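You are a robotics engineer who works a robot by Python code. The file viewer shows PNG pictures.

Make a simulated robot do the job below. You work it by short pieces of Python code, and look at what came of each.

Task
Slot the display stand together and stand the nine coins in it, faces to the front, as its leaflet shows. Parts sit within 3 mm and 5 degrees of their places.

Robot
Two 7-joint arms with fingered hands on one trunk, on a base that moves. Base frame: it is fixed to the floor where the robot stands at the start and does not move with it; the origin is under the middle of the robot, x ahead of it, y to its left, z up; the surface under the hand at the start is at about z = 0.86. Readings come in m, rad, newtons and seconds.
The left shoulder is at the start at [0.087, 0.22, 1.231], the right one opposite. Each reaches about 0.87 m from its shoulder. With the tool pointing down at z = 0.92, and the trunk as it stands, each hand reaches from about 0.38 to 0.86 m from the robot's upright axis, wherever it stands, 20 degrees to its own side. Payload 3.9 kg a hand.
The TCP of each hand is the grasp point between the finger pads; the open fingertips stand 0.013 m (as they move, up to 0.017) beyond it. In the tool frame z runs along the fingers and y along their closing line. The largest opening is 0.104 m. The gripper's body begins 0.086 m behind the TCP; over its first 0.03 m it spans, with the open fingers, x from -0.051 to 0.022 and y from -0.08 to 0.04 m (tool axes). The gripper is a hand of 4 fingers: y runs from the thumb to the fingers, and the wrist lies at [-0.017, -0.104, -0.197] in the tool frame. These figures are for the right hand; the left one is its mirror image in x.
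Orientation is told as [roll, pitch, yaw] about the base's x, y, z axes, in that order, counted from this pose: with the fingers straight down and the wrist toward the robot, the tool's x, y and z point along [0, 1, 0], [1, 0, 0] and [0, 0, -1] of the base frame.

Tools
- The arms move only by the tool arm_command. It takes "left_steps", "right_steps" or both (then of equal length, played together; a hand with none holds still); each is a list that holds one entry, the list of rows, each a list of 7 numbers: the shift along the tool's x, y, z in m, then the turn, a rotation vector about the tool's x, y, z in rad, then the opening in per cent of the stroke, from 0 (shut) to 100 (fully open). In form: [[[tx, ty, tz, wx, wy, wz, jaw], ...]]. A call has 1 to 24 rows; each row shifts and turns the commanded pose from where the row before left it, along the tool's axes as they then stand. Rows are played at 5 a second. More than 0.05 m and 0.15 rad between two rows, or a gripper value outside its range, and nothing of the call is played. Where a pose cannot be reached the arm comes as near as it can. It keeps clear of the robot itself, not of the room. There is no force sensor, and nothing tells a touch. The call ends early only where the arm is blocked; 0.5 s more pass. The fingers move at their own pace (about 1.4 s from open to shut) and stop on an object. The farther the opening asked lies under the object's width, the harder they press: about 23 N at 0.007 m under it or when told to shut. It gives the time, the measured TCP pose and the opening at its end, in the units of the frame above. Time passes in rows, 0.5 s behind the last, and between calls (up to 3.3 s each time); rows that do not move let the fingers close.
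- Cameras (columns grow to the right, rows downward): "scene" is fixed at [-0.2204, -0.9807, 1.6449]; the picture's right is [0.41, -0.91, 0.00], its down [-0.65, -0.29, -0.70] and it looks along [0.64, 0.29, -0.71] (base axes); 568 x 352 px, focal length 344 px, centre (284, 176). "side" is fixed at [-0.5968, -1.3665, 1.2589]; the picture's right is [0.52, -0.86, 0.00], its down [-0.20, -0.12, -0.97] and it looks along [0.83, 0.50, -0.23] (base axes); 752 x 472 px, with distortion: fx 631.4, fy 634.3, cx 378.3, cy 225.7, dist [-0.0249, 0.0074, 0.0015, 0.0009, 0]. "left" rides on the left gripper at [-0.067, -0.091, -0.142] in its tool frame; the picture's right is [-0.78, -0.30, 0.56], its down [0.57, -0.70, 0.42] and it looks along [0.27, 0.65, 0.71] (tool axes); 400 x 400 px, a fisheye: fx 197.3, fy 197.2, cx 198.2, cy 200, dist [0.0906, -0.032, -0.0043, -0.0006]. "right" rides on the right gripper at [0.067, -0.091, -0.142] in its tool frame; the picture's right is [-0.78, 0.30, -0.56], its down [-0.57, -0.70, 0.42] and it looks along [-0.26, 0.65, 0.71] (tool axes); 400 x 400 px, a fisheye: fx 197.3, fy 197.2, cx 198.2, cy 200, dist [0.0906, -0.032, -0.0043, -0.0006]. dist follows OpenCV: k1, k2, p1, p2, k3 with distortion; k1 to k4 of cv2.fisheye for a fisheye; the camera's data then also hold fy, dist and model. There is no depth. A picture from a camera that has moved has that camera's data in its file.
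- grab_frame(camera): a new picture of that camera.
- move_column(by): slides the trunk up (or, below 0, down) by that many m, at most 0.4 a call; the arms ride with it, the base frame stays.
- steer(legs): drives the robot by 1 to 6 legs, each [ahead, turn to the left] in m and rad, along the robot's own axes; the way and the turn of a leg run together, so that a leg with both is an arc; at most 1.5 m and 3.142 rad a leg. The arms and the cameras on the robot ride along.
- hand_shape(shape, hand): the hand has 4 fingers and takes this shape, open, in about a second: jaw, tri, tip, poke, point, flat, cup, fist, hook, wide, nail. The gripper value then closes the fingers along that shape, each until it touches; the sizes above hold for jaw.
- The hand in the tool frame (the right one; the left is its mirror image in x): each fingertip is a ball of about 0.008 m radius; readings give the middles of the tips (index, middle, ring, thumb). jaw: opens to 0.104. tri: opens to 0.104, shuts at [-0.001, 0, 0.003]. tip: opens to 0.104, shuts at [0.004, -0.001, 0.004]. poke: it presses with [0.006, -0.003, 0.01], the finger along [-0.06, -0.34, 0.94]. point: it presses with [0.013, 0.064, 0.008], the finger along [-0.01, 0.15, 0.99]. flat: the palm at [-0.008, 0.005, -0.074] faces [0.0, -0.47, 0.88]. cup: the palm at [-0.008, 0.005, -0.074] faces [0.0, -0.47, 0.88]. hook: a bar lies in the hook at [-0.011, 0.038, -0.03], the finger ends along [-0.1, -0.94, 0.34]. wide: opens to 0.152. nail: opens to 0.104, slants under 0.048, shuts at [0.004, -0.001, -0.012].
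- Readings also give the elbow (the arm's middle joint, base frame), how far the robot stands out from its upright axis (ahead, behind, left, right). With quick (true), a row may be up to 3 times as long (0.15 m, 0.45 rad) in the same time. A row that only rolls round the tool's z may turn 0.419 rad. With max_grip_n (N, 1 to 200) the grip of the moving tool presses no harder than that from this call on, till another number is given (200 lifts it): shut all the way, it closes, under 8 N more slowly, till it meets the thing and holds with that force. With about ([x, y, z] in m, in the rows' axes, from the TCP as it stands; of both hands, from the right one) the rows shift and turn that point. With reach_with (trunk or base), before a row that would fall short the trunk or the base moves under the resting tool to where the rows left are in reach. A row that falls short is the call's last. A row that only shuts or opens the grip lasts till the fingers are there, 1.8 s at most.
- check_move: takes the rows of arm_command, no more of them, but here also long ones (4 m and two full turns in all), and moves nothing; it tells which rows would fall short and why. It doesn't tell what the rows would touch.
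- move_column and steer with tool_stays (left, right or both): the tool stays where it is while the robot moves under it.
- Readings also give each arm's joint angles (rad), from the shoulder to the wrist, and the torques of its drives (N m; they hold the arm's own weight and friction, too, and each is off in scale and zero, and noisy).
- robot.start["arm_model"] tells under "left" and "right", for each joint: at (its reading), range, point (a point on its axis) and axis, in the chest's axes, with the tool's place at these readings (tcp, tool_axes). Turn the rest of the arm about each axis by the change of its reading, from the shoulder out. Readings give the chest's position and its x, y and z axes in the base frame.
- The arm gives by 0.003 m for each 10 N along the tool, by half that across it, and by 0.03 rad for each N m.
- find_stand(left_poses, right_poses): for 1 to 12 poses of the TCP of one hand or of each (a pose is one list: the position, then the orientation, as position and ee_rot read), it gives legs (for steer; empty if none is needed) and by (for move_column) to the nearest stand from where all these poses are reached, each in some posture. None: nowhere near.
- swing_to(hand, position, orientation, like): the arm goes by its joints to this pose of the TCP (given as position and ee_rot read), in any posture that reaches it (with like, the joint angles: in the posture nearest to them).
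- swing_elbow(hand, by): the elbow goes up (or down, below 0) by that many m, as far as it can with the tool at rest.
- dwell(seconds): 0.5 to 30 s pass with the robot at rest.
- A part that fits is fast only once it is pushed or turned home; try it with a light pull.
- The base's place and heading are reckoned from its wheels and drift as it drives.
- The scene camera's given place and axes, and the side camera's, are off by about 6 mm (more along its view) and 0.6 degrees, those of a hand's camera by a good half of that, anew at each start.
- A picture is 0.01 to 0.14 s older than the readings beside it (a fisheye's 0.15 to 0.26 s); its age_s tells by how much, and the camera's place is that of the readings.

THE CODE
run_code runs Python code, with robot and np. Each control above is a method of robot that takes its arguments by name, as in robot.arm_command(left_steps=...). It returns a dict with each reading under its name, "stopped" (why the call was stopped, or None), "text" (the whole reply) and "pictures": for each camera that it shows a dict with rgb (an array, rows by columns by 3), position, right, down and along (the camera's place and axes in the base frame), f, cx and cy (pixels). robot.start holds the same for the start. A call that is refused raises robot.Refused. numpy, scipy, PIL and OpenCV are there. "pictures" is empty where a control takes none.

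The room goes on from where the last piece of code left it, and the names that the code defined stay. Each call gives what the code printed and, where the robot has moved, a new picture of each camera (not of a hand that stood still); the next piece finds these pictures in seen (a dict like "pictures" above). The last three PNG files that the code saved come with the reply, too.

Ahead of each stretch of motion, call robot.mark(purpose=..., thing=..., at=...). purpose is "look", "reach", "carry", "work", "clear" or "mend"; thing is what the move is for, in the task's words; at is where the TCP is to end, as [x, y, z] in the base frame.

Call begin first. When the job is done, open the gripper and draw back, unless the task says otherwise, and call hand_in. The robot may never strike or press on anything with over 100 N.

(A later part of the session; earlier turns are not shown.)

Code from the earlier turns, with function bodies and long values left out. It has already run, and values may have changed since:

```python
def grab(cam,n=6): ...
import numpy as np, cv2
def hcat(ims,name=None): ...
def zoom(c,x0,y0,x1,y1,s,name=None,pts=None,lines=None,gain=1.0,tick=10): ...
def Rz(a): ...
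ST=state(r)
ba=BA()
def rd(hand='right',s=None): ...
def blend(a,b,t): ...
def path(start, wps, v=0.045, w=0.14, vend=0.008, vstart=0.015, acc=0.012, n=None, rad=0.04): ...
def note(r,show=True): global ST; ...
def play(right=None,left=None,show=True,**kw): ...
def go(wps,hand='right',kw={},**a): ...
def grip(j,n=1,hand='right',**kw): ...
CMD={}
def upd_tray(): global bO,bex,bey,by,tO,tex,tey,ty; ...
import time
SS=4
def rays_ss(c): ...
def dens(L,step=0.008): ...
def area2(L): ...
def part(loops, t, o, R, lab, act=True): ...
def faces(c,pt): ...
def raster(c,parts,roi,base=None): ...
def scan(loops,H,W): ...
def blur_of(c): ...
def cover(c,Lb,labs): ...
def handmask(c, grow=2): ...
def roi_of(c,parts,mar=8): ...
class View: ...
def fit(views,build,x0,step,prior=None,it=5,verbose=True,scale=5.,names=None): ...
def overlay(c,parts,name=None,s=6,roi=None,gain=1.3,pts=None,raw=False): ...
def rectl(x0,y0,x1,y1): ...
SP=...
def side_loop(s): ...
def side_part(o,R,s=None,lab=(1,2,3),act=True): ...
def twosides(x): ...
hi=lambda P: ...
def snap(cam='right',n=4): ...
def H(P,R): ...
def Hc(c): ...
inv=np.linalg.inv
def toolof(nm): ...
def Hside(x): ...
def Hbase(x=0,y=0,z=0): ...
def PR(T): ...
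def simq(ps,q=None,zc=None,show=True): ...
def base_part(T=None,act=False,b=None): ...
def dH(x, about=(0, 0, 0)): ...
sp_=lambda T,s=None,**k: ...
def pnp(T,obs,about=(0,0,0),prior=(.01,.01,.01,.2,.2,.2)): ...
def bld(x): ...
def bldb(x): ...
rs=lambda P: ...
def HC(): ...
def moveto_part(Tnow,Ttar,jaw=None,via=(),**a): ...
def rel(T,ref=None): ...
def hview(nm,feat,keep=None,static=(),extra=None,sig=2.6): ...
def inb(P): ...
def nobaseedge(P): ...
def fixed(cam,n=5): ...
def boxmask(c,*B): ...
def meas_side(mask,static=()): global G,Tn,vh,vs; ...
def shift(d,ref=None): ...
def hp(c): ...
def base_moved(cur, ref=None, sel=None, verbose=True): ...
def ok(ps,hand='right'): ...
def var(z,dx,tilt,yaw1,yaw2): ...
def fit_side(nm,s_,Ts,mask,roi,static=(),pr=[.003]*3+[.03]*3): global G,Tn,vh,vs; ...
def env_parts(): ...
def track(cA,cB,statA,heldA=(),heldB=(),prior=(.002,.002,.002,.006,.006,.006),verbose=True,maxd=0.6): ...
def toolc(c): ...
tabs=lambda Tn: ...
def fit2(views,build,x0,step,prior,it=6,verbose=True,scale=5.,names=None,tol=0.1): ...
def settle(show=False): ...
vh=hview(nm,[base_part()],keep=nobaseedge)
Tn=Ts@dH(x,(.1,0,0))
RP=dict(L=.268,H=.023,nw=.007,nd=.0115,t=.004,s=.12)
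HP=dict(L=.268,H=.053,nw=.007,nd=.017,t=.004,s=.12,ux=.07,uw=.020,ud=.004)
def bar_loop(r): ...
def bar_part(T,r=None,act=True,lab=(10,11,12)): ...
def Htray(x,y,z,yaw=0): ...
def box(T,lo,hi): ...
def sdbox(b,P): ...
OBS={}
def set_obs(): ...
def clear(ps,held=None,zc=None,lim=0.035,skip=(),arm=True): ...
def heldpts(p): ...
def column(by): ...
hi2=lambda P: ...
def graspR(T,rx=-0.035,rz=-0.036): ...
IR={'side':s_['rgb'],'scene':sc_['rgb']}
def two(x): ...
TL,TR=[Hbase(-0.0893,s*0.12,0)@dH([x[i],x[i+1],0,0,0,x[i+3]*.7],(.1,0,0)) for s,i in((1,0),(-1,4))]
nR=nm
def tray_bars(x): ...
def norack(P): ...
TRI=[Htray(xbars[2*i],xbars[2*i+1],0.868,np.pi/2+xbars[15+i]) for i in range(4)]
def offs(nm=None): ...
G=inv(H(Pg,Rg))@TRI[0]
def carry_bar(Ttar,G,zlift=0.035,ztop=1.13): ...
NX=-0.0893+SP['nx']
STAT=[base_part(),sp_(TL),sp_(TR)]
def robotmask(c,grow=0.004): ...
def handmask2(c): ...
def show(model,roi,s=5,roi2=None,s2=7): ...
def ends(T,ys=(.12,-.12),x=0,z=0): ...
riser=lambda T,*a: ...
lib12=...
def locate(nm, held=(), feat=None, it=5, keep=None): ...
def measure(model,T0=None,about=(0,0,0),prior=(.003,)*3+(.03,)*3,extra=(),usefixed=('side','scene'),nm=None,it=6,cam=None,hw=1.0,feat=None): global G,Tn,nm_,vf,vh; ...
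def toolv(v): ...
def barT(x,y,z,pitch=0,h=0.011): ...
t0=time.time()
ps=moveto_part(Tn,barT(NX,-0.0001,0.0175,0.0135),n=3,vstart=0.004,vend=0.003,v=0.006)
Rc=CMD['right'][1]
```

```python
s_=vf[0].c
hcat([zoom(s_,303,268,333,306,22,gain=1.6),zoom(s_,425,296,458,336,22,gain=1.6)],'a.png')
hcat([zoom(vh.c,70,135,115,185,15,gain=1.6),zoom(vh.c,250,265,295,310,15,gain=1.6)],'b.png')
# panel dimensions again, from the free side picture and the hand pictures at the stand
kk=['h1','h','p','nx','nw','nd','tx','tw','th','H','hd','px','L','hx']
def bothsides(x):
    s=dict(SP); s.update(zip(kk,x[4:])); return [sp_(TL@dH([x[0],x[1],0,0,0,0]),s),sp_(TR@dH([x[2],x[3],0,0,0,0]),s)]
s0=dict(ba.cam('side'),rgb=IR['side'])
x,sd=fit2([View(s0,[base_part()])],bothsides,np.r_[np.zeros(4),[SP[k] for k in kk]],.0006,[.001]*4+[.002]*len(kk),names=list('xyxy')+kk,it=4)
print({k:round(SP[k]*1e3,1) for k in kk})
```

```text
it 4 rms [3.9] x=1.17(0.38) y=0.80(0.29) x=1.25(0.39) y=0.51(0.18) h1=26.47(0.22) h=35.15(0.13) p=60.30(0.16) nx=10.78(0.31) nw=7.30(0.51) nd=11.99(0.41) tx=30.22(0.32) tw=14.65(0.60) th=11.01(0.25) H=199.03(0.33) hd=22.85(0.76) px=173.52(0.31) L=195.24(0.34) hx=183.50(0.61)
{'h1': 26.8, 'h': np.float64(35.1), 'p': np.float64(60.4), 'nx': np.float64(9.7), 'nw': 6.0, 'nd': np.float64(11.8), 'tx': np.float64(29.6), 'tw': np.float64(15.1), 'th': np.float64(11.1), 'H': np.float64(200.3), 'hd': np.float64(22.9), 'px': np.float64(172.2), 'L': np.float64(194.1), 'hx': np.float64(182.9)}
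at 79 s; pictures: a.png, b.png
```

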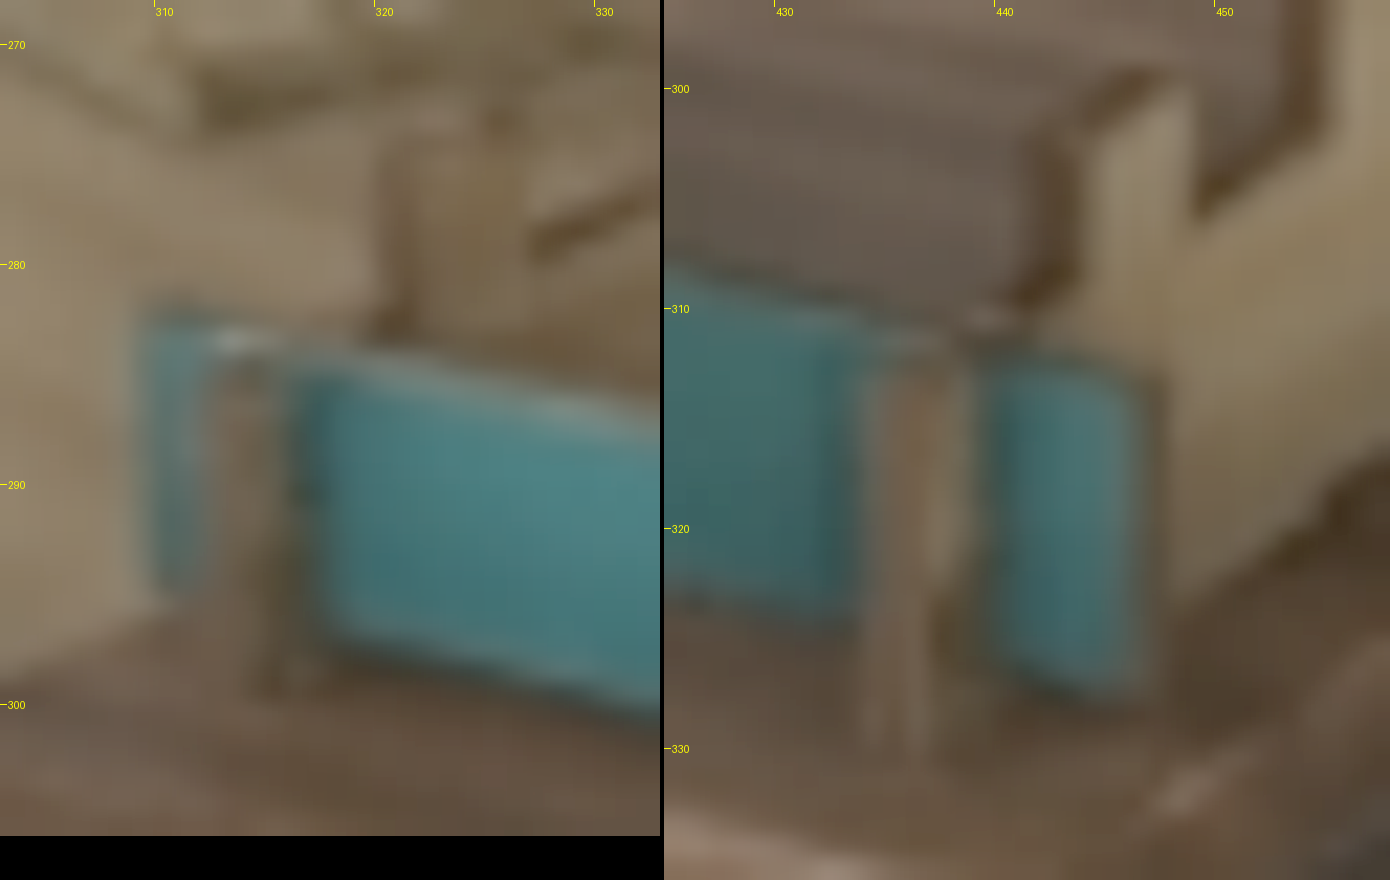

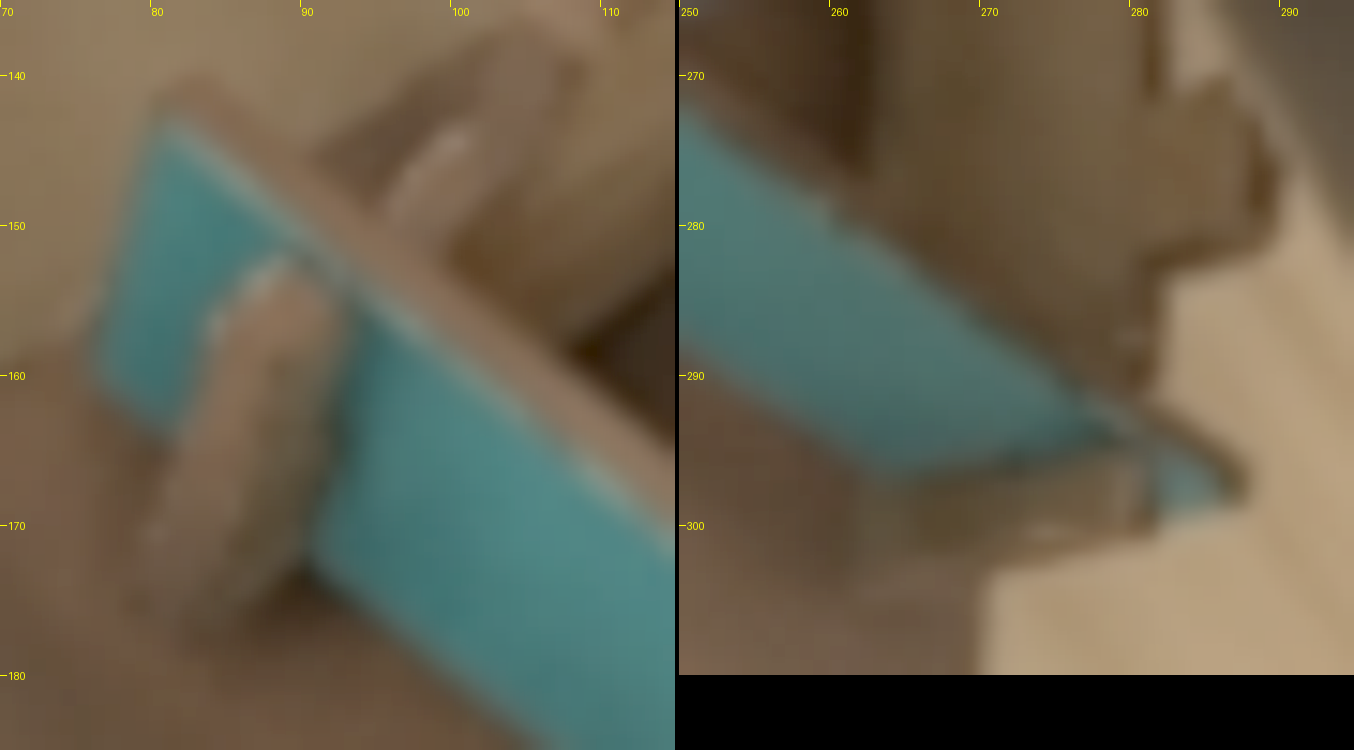

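```python
TRS=[Hbase(-0.0800,-0.0002,0.0052)]
STAT=[base_part(),sp_(TL),sp_(TR),bar_part(TRS[0])]
OBS['riser1']=box(TRS[0],[-.002,-.135,0],[.002,.135,.022])
HP_=dict(L=.270,f=.027,b=.019,t=.013,hw=.0065,hl=.018,cx=-.0048,cp=.0742,cl=.053,cw=.0035)
def shelf_part(T,s=None,act=True):
    # origin: under the middle of the two holes
    s=s or HP_; L=[rectl(-s['f'],-s['L']/2,s['b'],s['L']/2)]
    for y in(-.12,.12): L.append(rectl(-s['hl']/2,y-s['hw']/2,s['hl']/2,y+s['hw']/2))
    for j in(-1,0,1): L.append(rectl(s['cx']-s['cw']/2,j*s['cp']-s['cl']/2,s['cx']+s['cw']/2,j*s['cp']+s['cl']/2))
    return part(L,s['t'],T[:3,3]+T[:3,2]*s['t']/2,T[:3,:3],(14,15,15),act)
def Hshelf(i): b=ba.p['sh'+i]; return H([b[0],b[1],ba.p['shz'][0]-HP_['t']],Rz(b[2]+np.pi/2))
c=ba.cam(nR); kk=['f','b','t','L','hw','hl','cw','cl']
def sh3(x):
    s=dict(HP_); s.update(zip(kk,x)); return [shelf_part(Hshelf(i)@H([0,0,HP_['t']-s['t']],np.eye(3)),s) for i in '123']
x,sd=fit2([View(c,mask=handmask2(c)),View(ba.cam('l1')),View(ba.cam('r11'),mask=handmask2(ba.cam('r11')))],sh3,[HP_[k] for k in kk],.0005,.002,names=kk,it=4)
overlay(c,sh3(x),'a.png',s=9,roi=(85,100,230,260))
```

```text
it 3 rms [2.7, 3.1, 3.0] f=27.23(0.05) b=17.25(0.05) t=14.13(0.15) L=268.18(0.18) hw=6.88(0.11) hl=17.80(0.14) cw=3.59(0.04) cl=52.89(0.13)
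at 79 s; pictures: a.png
```

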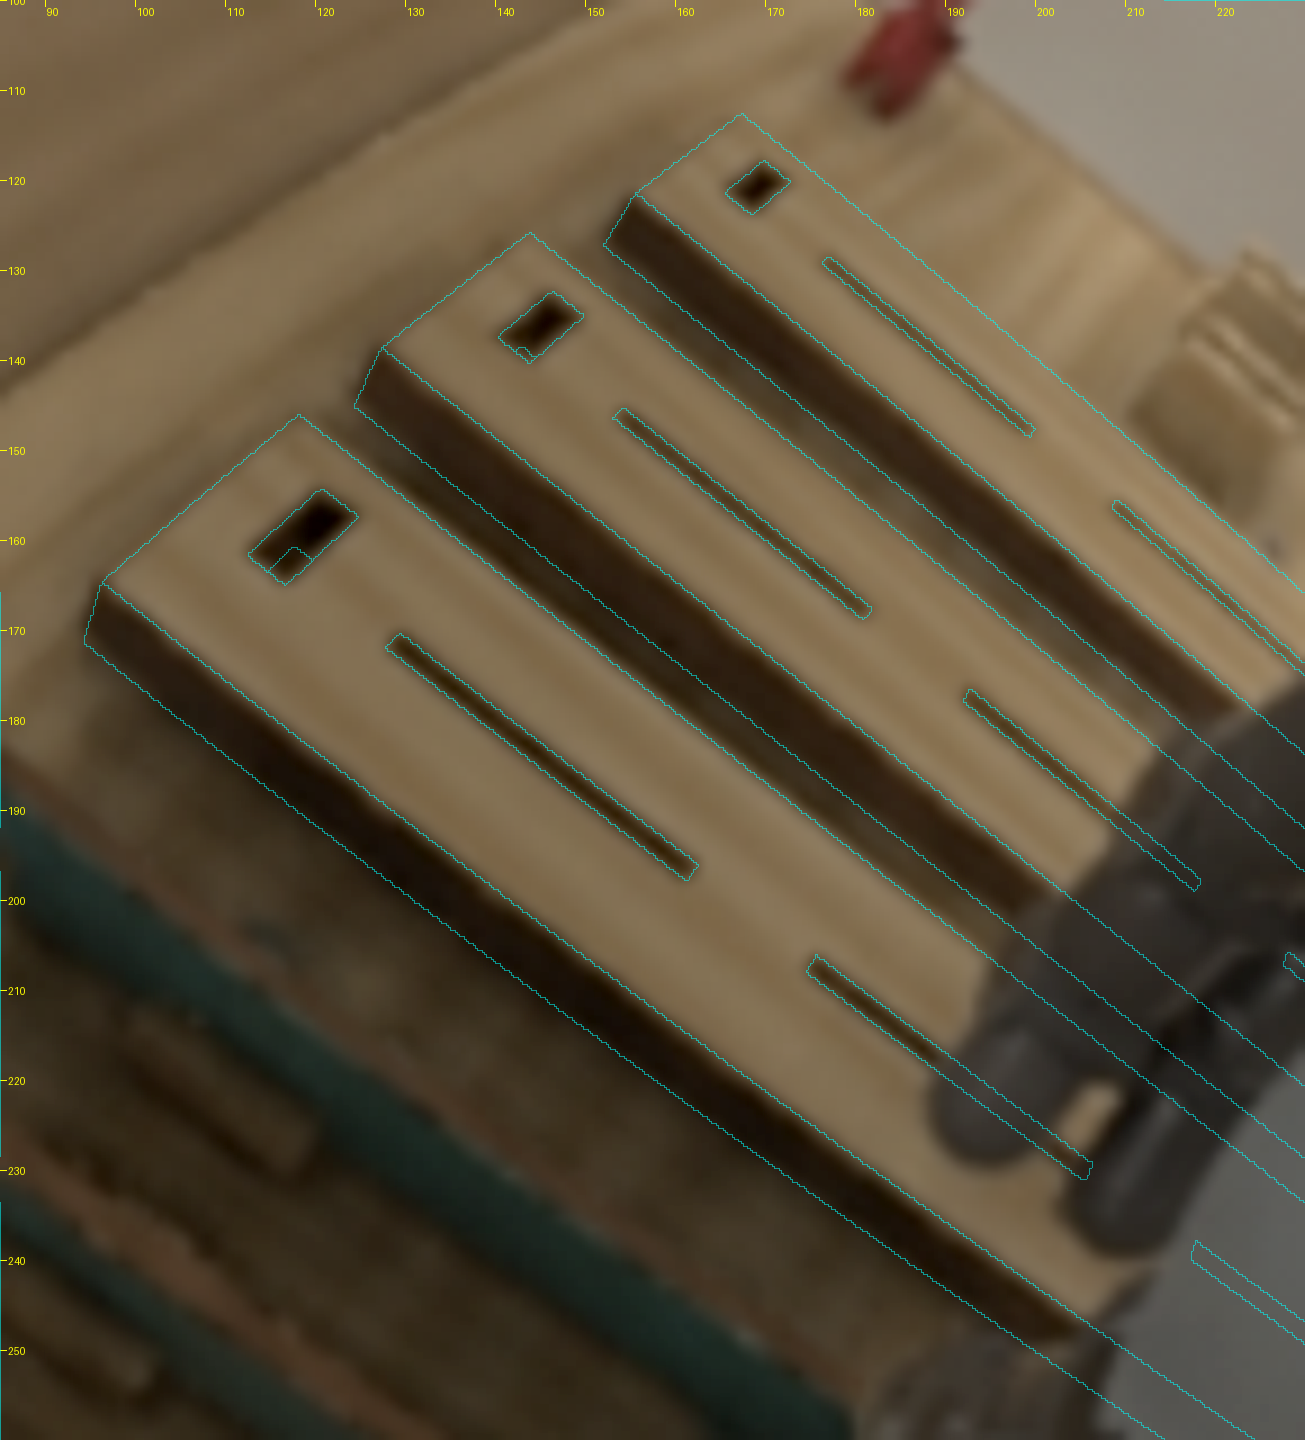

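```python
HP_.update(f=.0272,b=.0173,t=.014,L=.268,hw=.0068,hl=.0178,cw=.0036,cx=-.0049)
TS3=Hshelf('3'); Rg=graspR(TS3,0,0); Pg=(TS3@[-0.005-0.002,0.0,0.0132,1])[:3]; pre=Pg+[0,0,0.04]
def back_path(pre,Rg,jaw,j0=20,ztop=1.115,up=0.05):
    P0,R0_,_=CMD['right']; mid=lambda t:blend((P0,R0_,0),(pre,Rg,0),t)[1]
    return [(P0+[0,0,up],R0_,j0,0.03,0.04),(np.array([min(P0[0]+0.05,0.36),-0.80,ztop]),mid(0.1),j0,None,0.08),(np.array([0.48,-0.66,ztop-0.005]),mid(0.45),(j0+jaw)/2,None,0.08),(pre+[-0.03,-0.025,0.085],mid(0.95),jaw,None,0.07),(pre,Rg,jaw)]
P1,R1,_=CMD['right']; P1=P1+[0,0,0.002]
ps=[(P1,R1,0),(P1,R1,20)]+path((P1,R1,20),back_path(pre,Rg,52),vstart=0.01); clear(ps); t=ok(ps); print(t)
if t.startswith('every'):
    robot.mark(purpose='clear',thing='first riser',at=list(P1+[0,0,0.05])); play(right=ps[:2],show=False)
    robot.mark(purpose='reach',thing='first shelf',at=list(pre)); play(right=ps[2:]); settle()
    nm=snap(); ba.rect(nm,['s3n','s3c0','s3f','s2n','s2c0','s1n','s1c0'],search=3); ba.solve(verbose=False); ba.show('right','n_'+nm,'base','shz')
    overlay(ba.cam(nm),[shelf_part(Hshelf(i)) for i in '123'],'a.png',s=4,roi=(20,100,330,370))
```

```text
rows 23 near: {'hand/table': (22, 1), 'hand/riser1': (9, 1), 'hand/postL': (23, 11), 'wrist/wallshelf': (32, 18)}
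   min wrist-shoulder 0.336 max 0.573
every row is in reach
right t 85.8 pos [ 0.6625 -0.4161  0.9202] rpy [-0.004, 0.005, 1.164] w 0.0526 | off mm [-2.8  0.1 -0.3] mrad [-6.2 -1.7  0.9]
   q [0.459, 0.625, -0.403, 1.386, 1.168, -1.114, -0.766] elbow [0.2994, -0.6138, 1.1524] chest 1.3529 tau [19.25, 6.8, 8.73, 4.99, -0.45, 0.59, 0.2]
   tips [[0.01, 0.0337, 0.0039], [-0.0108, 0.0358, 0.0034], [-0.0295, -0.0078, -0.0538], [0.0001, -0.0349, 0.003]]
r26 s3n(0.4,1.0) s3c0(0.9,0.6) s3f(3.0,0.2) s2n(0.6,1.6) s2c0(1.1,1.3) s1n(0.8,2.5) s1c0(1.1,2.1)
right [-0.7 -0.8 -2.6  3.7 -1.2 -3.3] +- [0.9 0.8 1.  1.3 1.6 1.3]
n_r26 [-0.5  0.1  0.5  0.2 -2.1 -1.6] +- [0.4 0.4 0.4 1.3 1.6 1.3]
base [ 317.1 -854.7  878.7  -53.3] +- [0.9 0.9 1.1 2. ]
shz [881.4] +- [1.]
at 86 s; pictures: scene, right, side, a.png
```

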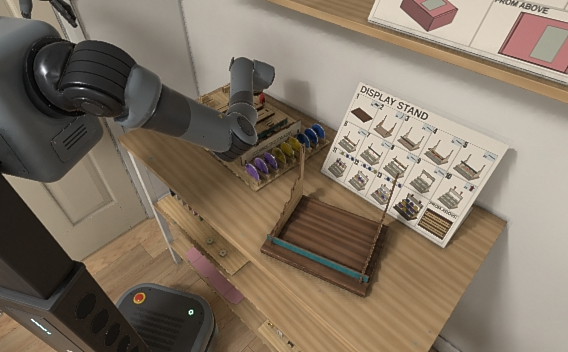

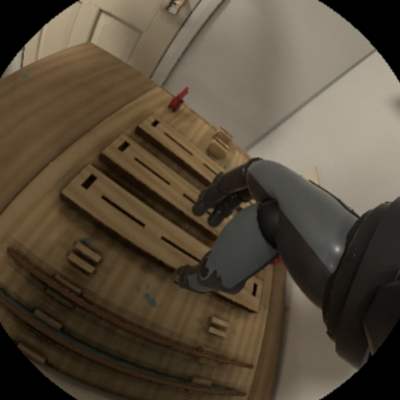

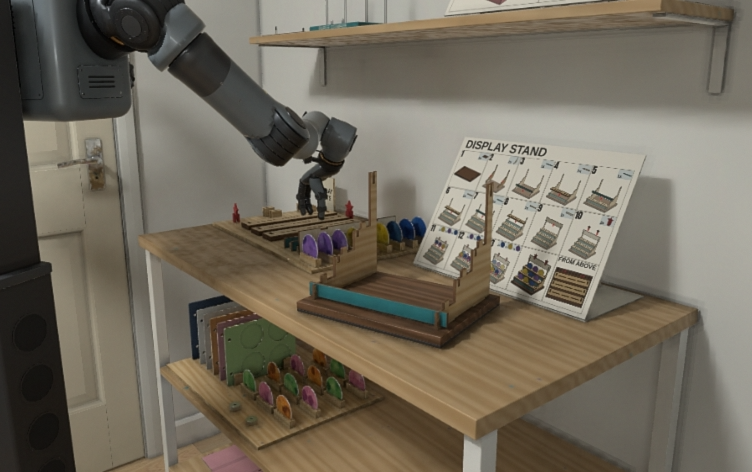

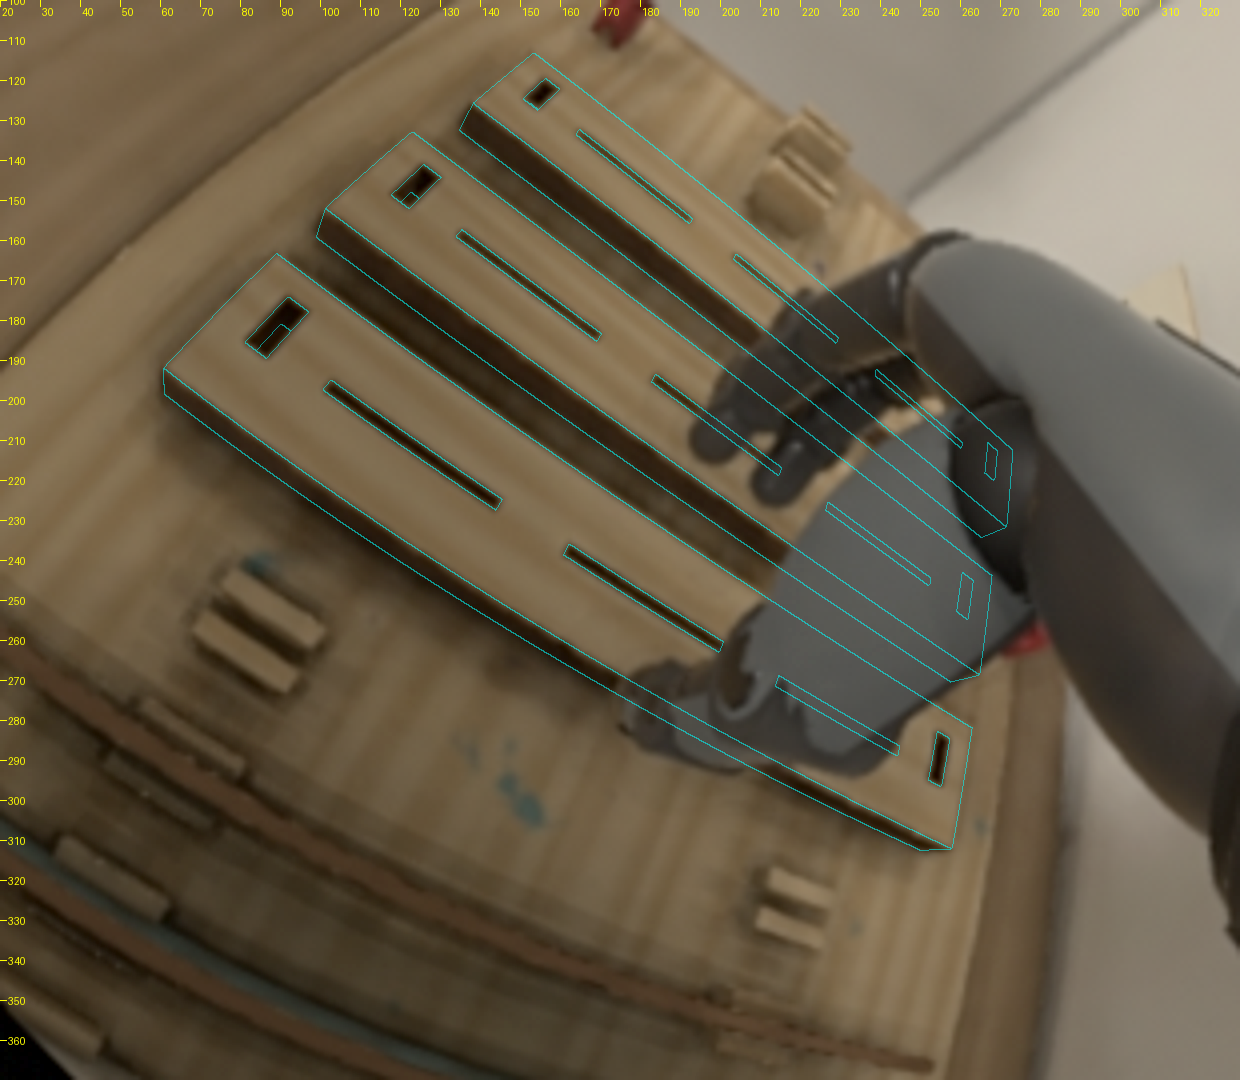

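```python
REL=[('side',H([-0.0893,0.12,0],np.eye(3))@dH([.00006,.00027,0,0,0,.0022],(.1,0,0))),('side',H([-0.0893,-0.12,0],np.eye(3))@dH([-.00013,.0002,0,0,0,.0036],(.1,0,0))),('riser',H([-.08,-.0002,.0052],np.eye(3)))]
MK={'side':lambda T:[sp_(T)],'riser':lambda T:[bar_part(T)],'shelf':lambda T:[shelf_part(T)],'header':lambda T:[bar_part(T,HP,lab=(13,11,12))]}
def restat():
    global STAT,TL,TR
    upd_tray(); STAT=[base_part()]+[p for k,T in REL for p in MK[k](Hbase()@T)]; TL,TR=Hbase()@REL[0][1],Hbase()@REL[1][1]; set_obs()
restat()
TS3=Hshelf('3'); Rg=graspR(TS3,0,0); Pg=(TS3@[-0.005-0.002,0.0,0.0135,1])[:3]; o=offs(nm); print(o*1e3)
robot.mark(purpose='reach',thing='first shelf',at=list(Pg))
go([(Pg-o+[0,0,0.015],Rg,52,0.018),(Pg-o,Rg,52,0.008)],vend=0.004,rad=0.005)
P,R=rd(); print('tips in shelf',((inv(TS3)@np.c_[P+np.array(ST['right_fingertips'])@R.T,np.ones(4)].T).T[:,:3]*1e3).round(1))
```

```text
[-2.3991  0.9483 -0.1034]
right t 87.6 pos [ 0.6674 -0.416   0.8834] rpy [-0.006, -0.008, 1.164] w 0.0519 | off mm [-1.1  1.4  2.4] mrad [ 5.  -8.7  1. ]
   q [0.482, 0.572, -0.422, 1.243, 1.187, -1.049, -0.867] elbow [0.3066, -0.5973, 1.1465] chest 1.3534 tau [16.79, 4.74, 5.86, 4.14, -0.27, 0.48, 0.11]
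   tips [[0.01, 0.0337, 0.0039], [-0.0108, 0.0321, 0.0031], [-0.0295, -0.0078, -0.0538], [0.0001, -0.0349, 0.003]]
tips in shelf [[ 27.7   9.   12.3]
 [ 26.1 -11.8  13.2]
 [-14.2 -30.2  69.9]
 [-40.9  -1.   12.7]]
at 88 s; pictures: scene, right, side
```

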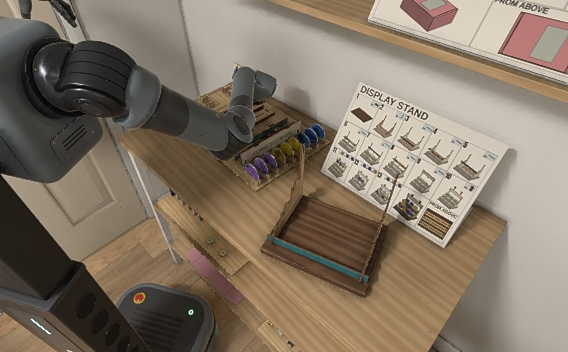

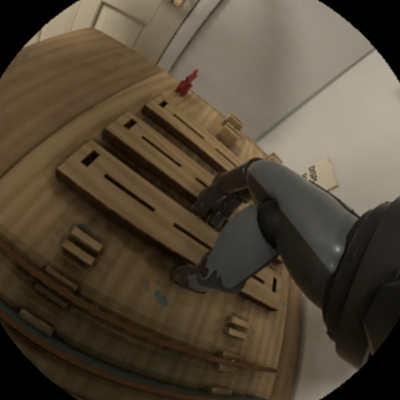

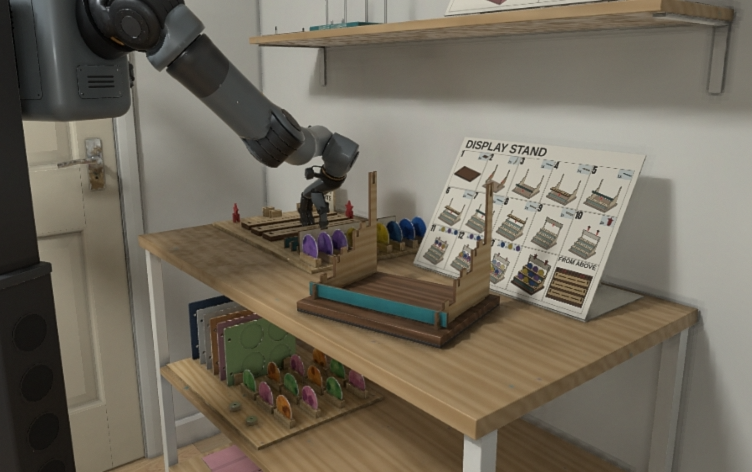

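```python
settle(True); nm=snap(); c=ba.cam(nm)
def shf(x): return [shelf_part(Hshelf(i)@dH([x[3*k],x[3*k+1],0,0,0,x[3*k+2]])) for k,i in enumerate('32')]
v=hview(nm,[shelf_part(Hshelf('1'))]+[bar_part(T) for T in TRI[1:3]],keep=None); v.mask=handmask2(c)|boxmask(c,(168,262,215,296))
x,sd=fit2([v],shf,np.zeros(6),[.0004,.0004,.003]*2,[.002,.002,.01]*2)
Tt=toolc(v.c); tips=Tt[:3,3]+np.array(ST['right_fingertips'])@Tt[:3,:3].T
print('tips in shelf',((inv(TS3)@np.c_[tips,np.ones(4)].T).T[:,:3]*1e3).round(1))
hcat([overlay(v.c,shf(x),s=7,roi=(150,170,260,305),pts=tips,gain=1.8),zoom(v.c,150,170,260,305,7,gain=1.8)],'a.png')
zoom(grab('left',4),230,70,330,170,12,'b.png',gain=1.6)
```

```text
right t 88.1 pos [ 0.6673 -0.416   0.8834] rpy [-0.006, -0.008, 1.164] w 0.0519 | off mm [-1.2  1.4  2.4] mrad [ 5.  -8.7  1. ]
   q [0.482, 0.572, -0.422, 1.244, 1.185, -1.047, -0.866] elbow [0.3066, -0.5973, 1.1465] chest 1.3533 tau [17.23, 4.35, 5.47, 4.49, -0.13, 0.48, 0.18]
   tips [[0.01, 0.0337, 0.0039], [-0.0115, 0.0324, 0.0046], [-0.0295, -0.0078, -0.0538], [0.0001, -0.0349, 0.003]]
it 4 rms [2.6] 0.29(0.06) 0.06(0.10) -2.47(0.52) 1.00(0.07) -0.10(0.11) -0.25(0.97)
   cam [ 0.8 -0.8 -0.3 -3.6 -0.3 -0.4]
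tips in shelf [[ 28.7   9.   13.3]
 [ 27.4 -12.5  12.8]
 [-13.2 -30.   71.1]
 [-39.9  -0.8  13.9]]
at 88 s; pictures: scene, side, a.png, b.png
```

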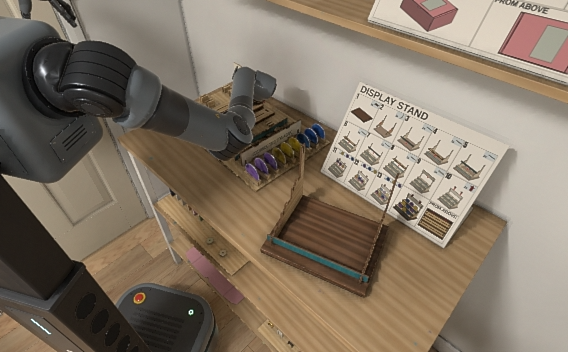

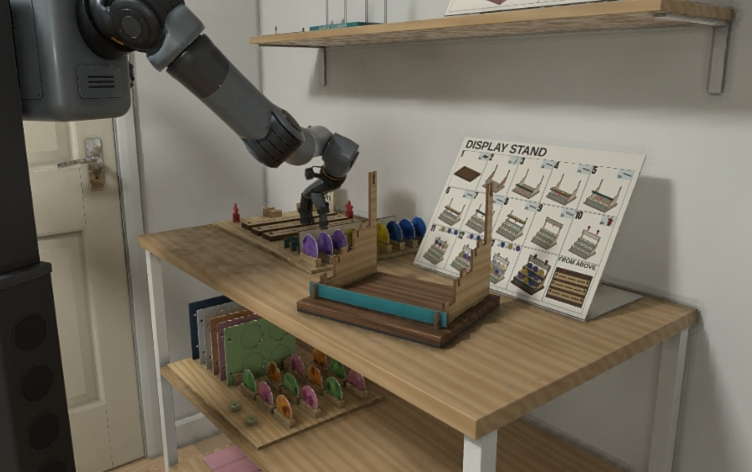

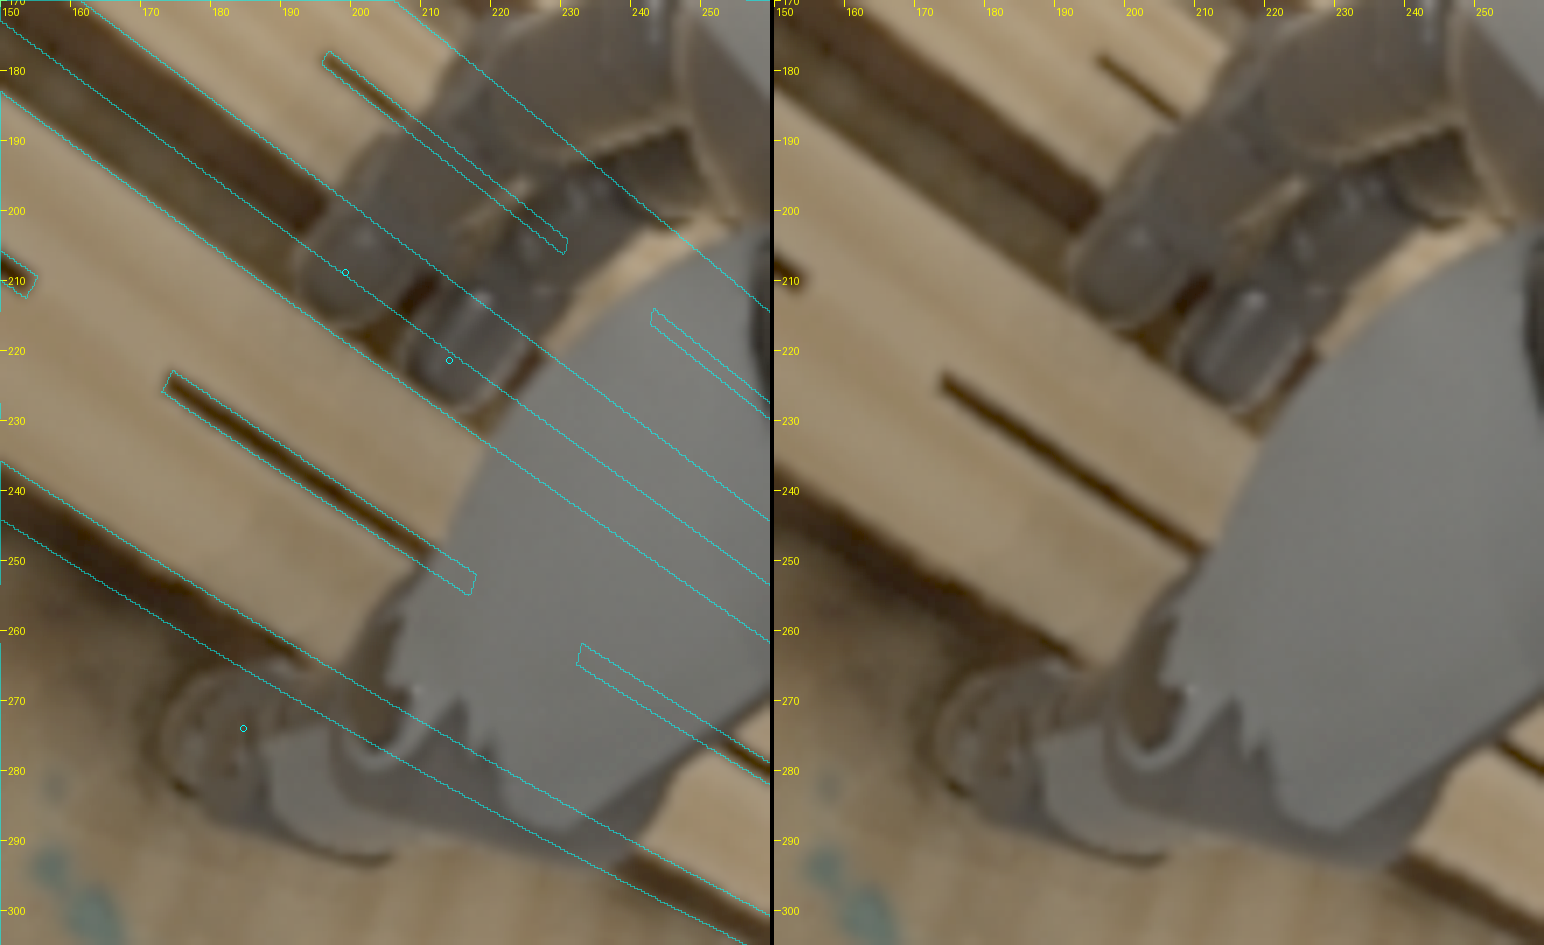

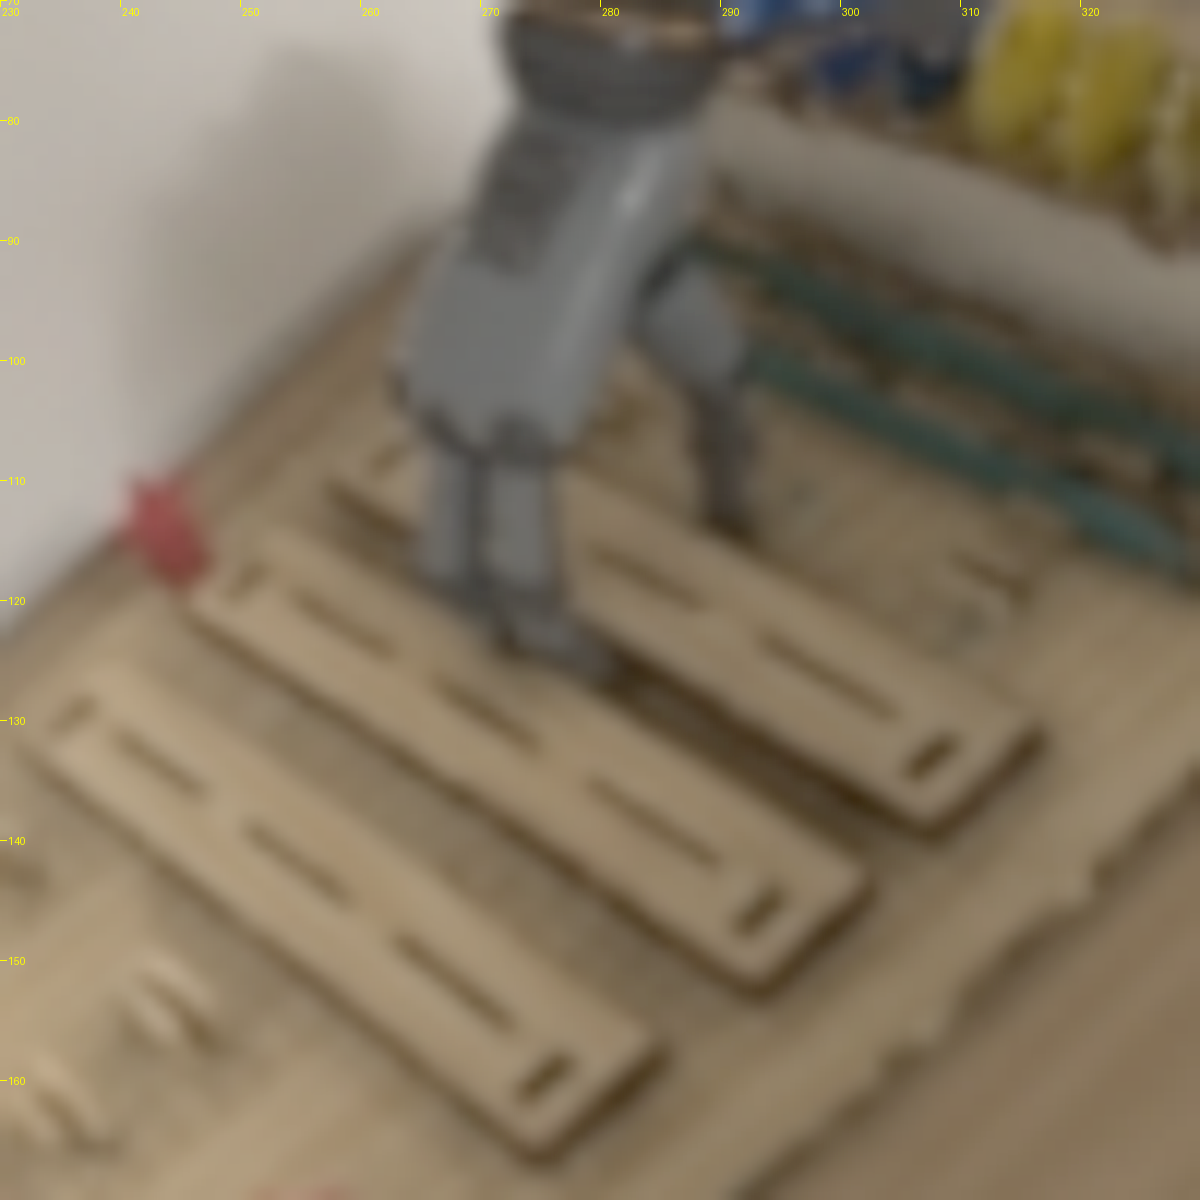

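```python
Rc=CMD['right'][1]
play(right=[(shift([-0.8,0,0.5],TS3[:3,:3]),Rc,47),(shift([-0.8,0,0],TS3[:3,:3]),Rc,47)]); settle(True)
P,R=rd(); print('tips in shelf',((inv(TS3)@np.c_[P+np.array(ST['right_fingertips'])@R.T,np.ones(4)].T).T[:,:3]*1e3).round(1))
```

```text
right t 89.0 pos [ 0.6674 -0.4162  0.8829] rpy [-0.005, -0.005, 1.165] w 0.0481 | off mm [-0.8  2.   1.9] mrad [ 2.6 -6.6  2. ]
   q [0.482, 0.574, -0.421, 1.243, 1.187, -1.051, -0.867] elbow [0.3066, -0.5973, 1.1465] chest 1.3533 tau [18.26, 6.07, 6.51, 4.41, -0.39, 0.41, 0.17]
   tips [[0.0091, 0.0319, 0.0041], [-0.0116, 0.0315, 0.0041], [-0.0295, -0.0078, -0.0538], [0.0001, -0.033, 0.0028]]
right t 89.5 pos [ 0.6672 -0.4165  0.883 ] rpy [-0.005, -0.005, 1.165] w 0.0482 | off mm [-1.   1.7  2. ] mrad [ 2.6 -6.6  2. ]
   q [0.482, 0.574, -0.421, 1.243, 1.187, -1.051, -0.867] elbow [0.3047, -0.5957, 1.1471] chest 1.3533 tau [18.59, 5.75, 6.42, 4.24, -0.39, 0.45, 0.14]
   tips [[0.0091, 0.0319, 0.0041], [-0.0116, 0.0323, 0.0033], [-0.0295, -0.0078, -0.0538], [0.0001, -0.033, 0.0028]]
tips in shelf [[ 25.3   8.1  11.6]
 [ 25.8 -12.6  12.5]
 [-14.6 -30.3  69.5]
 [-39.5  -1.   12.6]]
at 89 s; pictures: scene, right, side
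```

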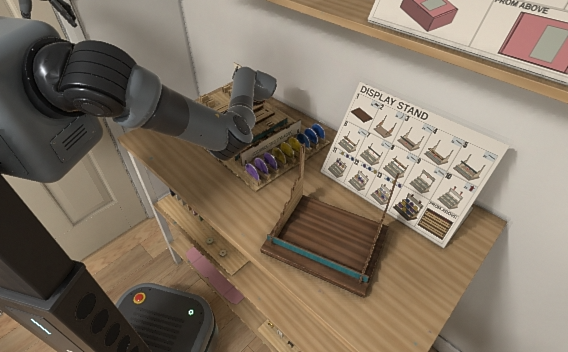

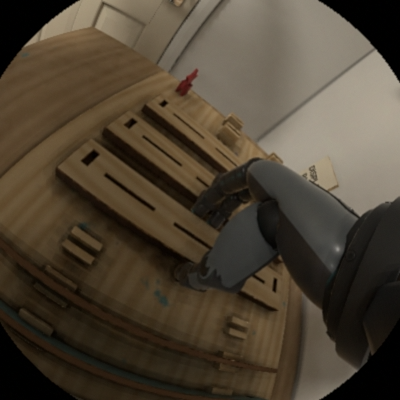

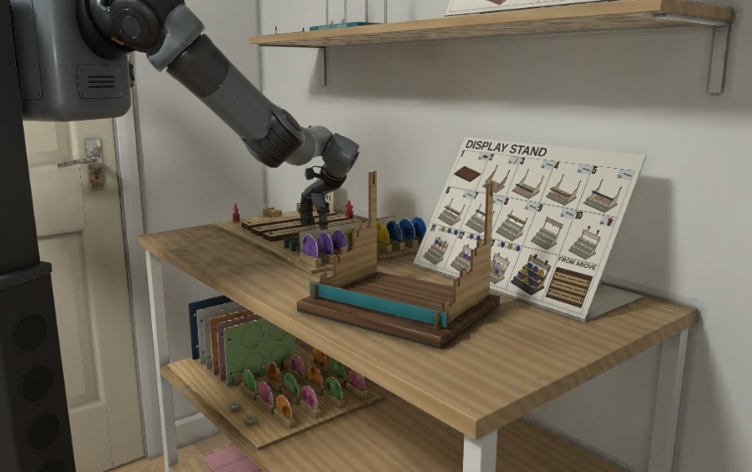

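```python
Rc=CMD['right'][1]; P0=shift([1.0,0,0.5],TS3[:3,:3])
play(right=[(P0,Rc,36),(P0,Rc,30)])
G=inv(H(*rd()))@TS3@dH([-0.001,0,0,0,0,0])
robot.mark(purpose='carry',thing='first shelf',at=list(P0+[0,0,0.025]))
go([(P0+[0,0,0.025],Rc,30,0.012)],vstart=0.004,vend=0.008); settle(True)
nm=snap(); c=ba.cam(nm); Ts=toolof(nm)@G
shelf=lambda T,*a:[shelf_part(T)]
x,sd=fit2([View(c,mask=handmask2(c)|boxmask(c,(168,255,215,296)))],lambda x:shelf(Ts@dH(x,(-.005,0,.012))),np.zeros(6),[.0004]*3+[.003]*3,[.004]*3+[.05,.1,.05],it=8)
Tn=Ts@dH(x,(-.005,0,.012)); G=inv(toolof(nm))@Tn; print('tips in shelf',((inv(G)@np.c_[np.array(ST['right_fingertips']),np.ones(4)].T).T[:,:3]*1e3).round(1))
overlay(c,shelf(Tn),'a.png',s=5,gain=1.6)
```

```text
right t 90.7 pos [ 0.6684 -0.4153  0.883 ] rpy [-0.002, -0.006, 1.165] w 0.0384 | off mm [-0.2  2.   1.5] mrad [ 4.7 -4.2  2.1]
   q [0.485, 0.572, -0.422, 1.239, 1.187, -1.049, -0.867] elbow [0.3049, -0.5979, 1.1499] chest 1.3527 tau [17.3, 6.23, 6.28, 3.61, -0.63, 0.12, 0.15]
   tips [[0.0081, 0.0273, 0.0037], [-0.0111, 0.0276, 0.0038], [-0.0303, -0.0071, -0.0594], [-0.0003, -0.0284, 0.0033]]
right t 91.8 pos [ 0.667  -0.4159  0.9056] rpy [-0.002, 0.001, 1.162] w 0.038 | off mm [-1.6  1.4 -0.9] mrad [-1.7 -1.4 -0.9]
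   q [0.476, 0.602, -0.412, 1.318, 1.175, -1.091, -0.806] elbow [0.3047, -0.6034, 1.15] chest 1.3524 tau [21.44, 6.42, 8.45, 4.86, -0.28, 0.48, 0.12]
   tips [[0.0081, 0.0273, 0.0037], [-0.0111, 0.0276, 0.0038], [-0.0301, -0.0051, -0.0641], [0.0006, -0.0289, 0.0024]]
right t 92.3 pos [ 0.6669 -0.4157  0.9056] rpy [0.0, 0.003, 1.164] w 0.038 | off mm [-1.7  1.6 -0.9] mrad [-2.8  1.2  1.1]
   q [0.478, 0.6, -0.412, 1.316, 1.176, -1.091, -0.808] elbow [0.3047, -0.6034, 1.15] chest 1.3524 tau [20.88, 6.16, 8.57, 4.97, -0.33, 0.55, 0.15]
   tips [[0.0081, 0.0273, 0.0037], [-0.0111, 0.0276, 0.0038], [-0.0301, -0.0051, -0.0641], [0.0006, -0.0289, 0.0024]]
it 6 rms [2.3] 0.43(0.06) -0.47(0.07) -1.83(0.09) -24.40(1.00) -9.73(2.25) -1.55(0.61)
tips in shelf [[ 22.9   7.   13.8]
 [ 23.3 -12.2  13.2]
 [ -9.1 -32.9  80.8]
 [-33.3  -0.8  15.1]]
at 92 s; pictures: scene, right, side, a.png
```

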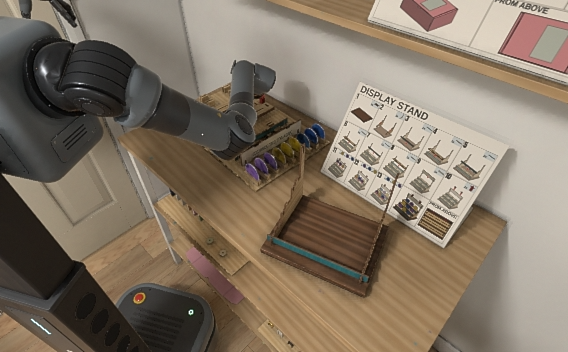

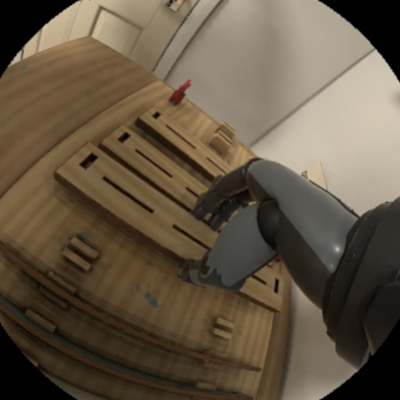

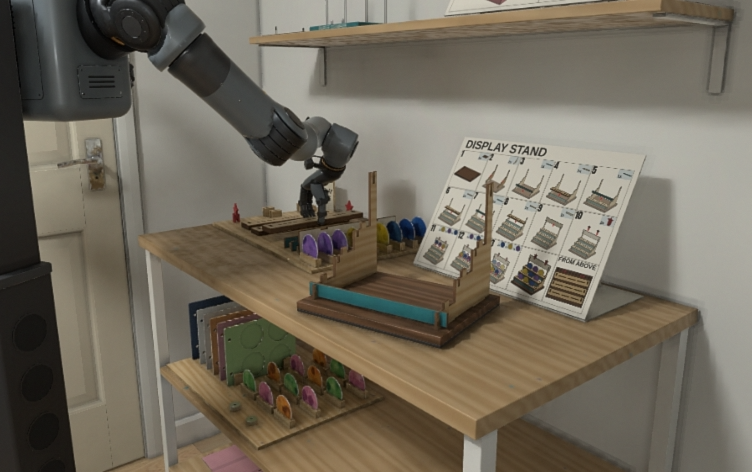

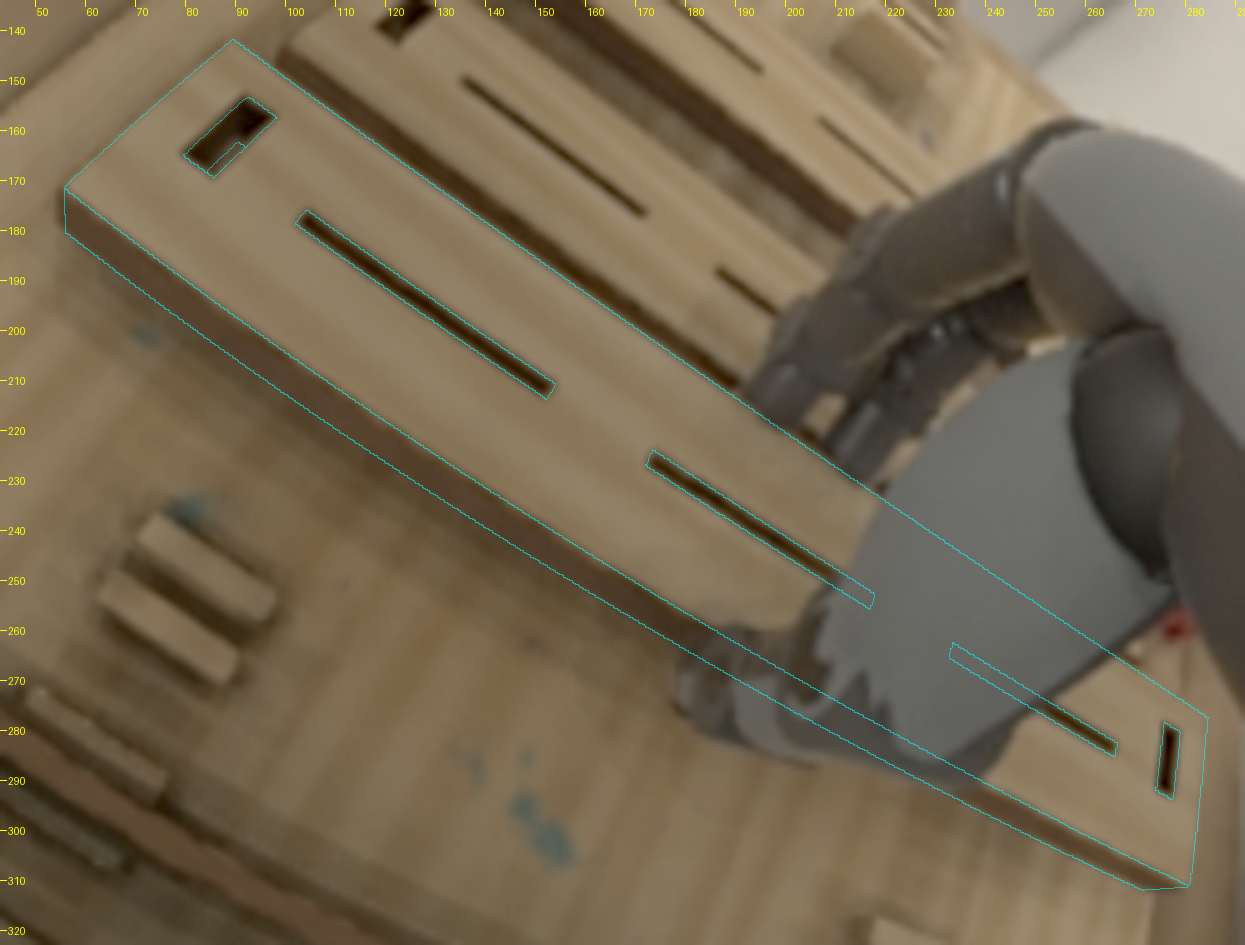

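```python
note(robot.dwell(seconds=1.0))
nm2=snap(); c2=dict(c,rgb=ba.pics[nm2][0]['rgb'])
x,sd=fit2([View(c2,mask=handmask2(c)|boxmask(c,(168,255,215,296)))],lambda x:shelf(Tn@dH(x,(-.005,0,.012))),np.zeros(6),[.0004]*3+[.003]*3,[.004]*3+[.05,.1,.05],it=4)
d=np.clip(128+6*(c2['rgb'].astype(float)-c['rgb']),0,255).astype(np.uint8)
zoom(dict(c,rgb=d),40,130,300,325,4,'a.png')
```

```text
right t 93.3 pos [ 0.6669 -0.4156  0.9055] rpy [0.0, 0.003, 1.164] w 0.038 | off mm [-1.7  1.7 -1. ] mrad [-2.8  1.2  1.1]
   q [0.476, 0.6, -0.412, 1.316, 1.176, -1.091, -0.808] elbow [0.3047, -0.6034, 1.15] chest 1.3524 tau [20.81, 6.74, 8.5, 5.1, -0.34, 0.53, 0.16]
   tips [[0.0081, 0.0273, 0.0037], [-0.0111, 0.0276, 0.0038], [-0.0302, -0.0044, -0.0646], [0.0006, -0.0289, 0.0024]]
it 2 rms [2.3] 0.06(0.06) -0.01(0.07) -0.08(0.09) -0.57(1.05) -2.10(2.34) -0.26(0.64)
at 93 s; pictures: scene, side, a.png
```

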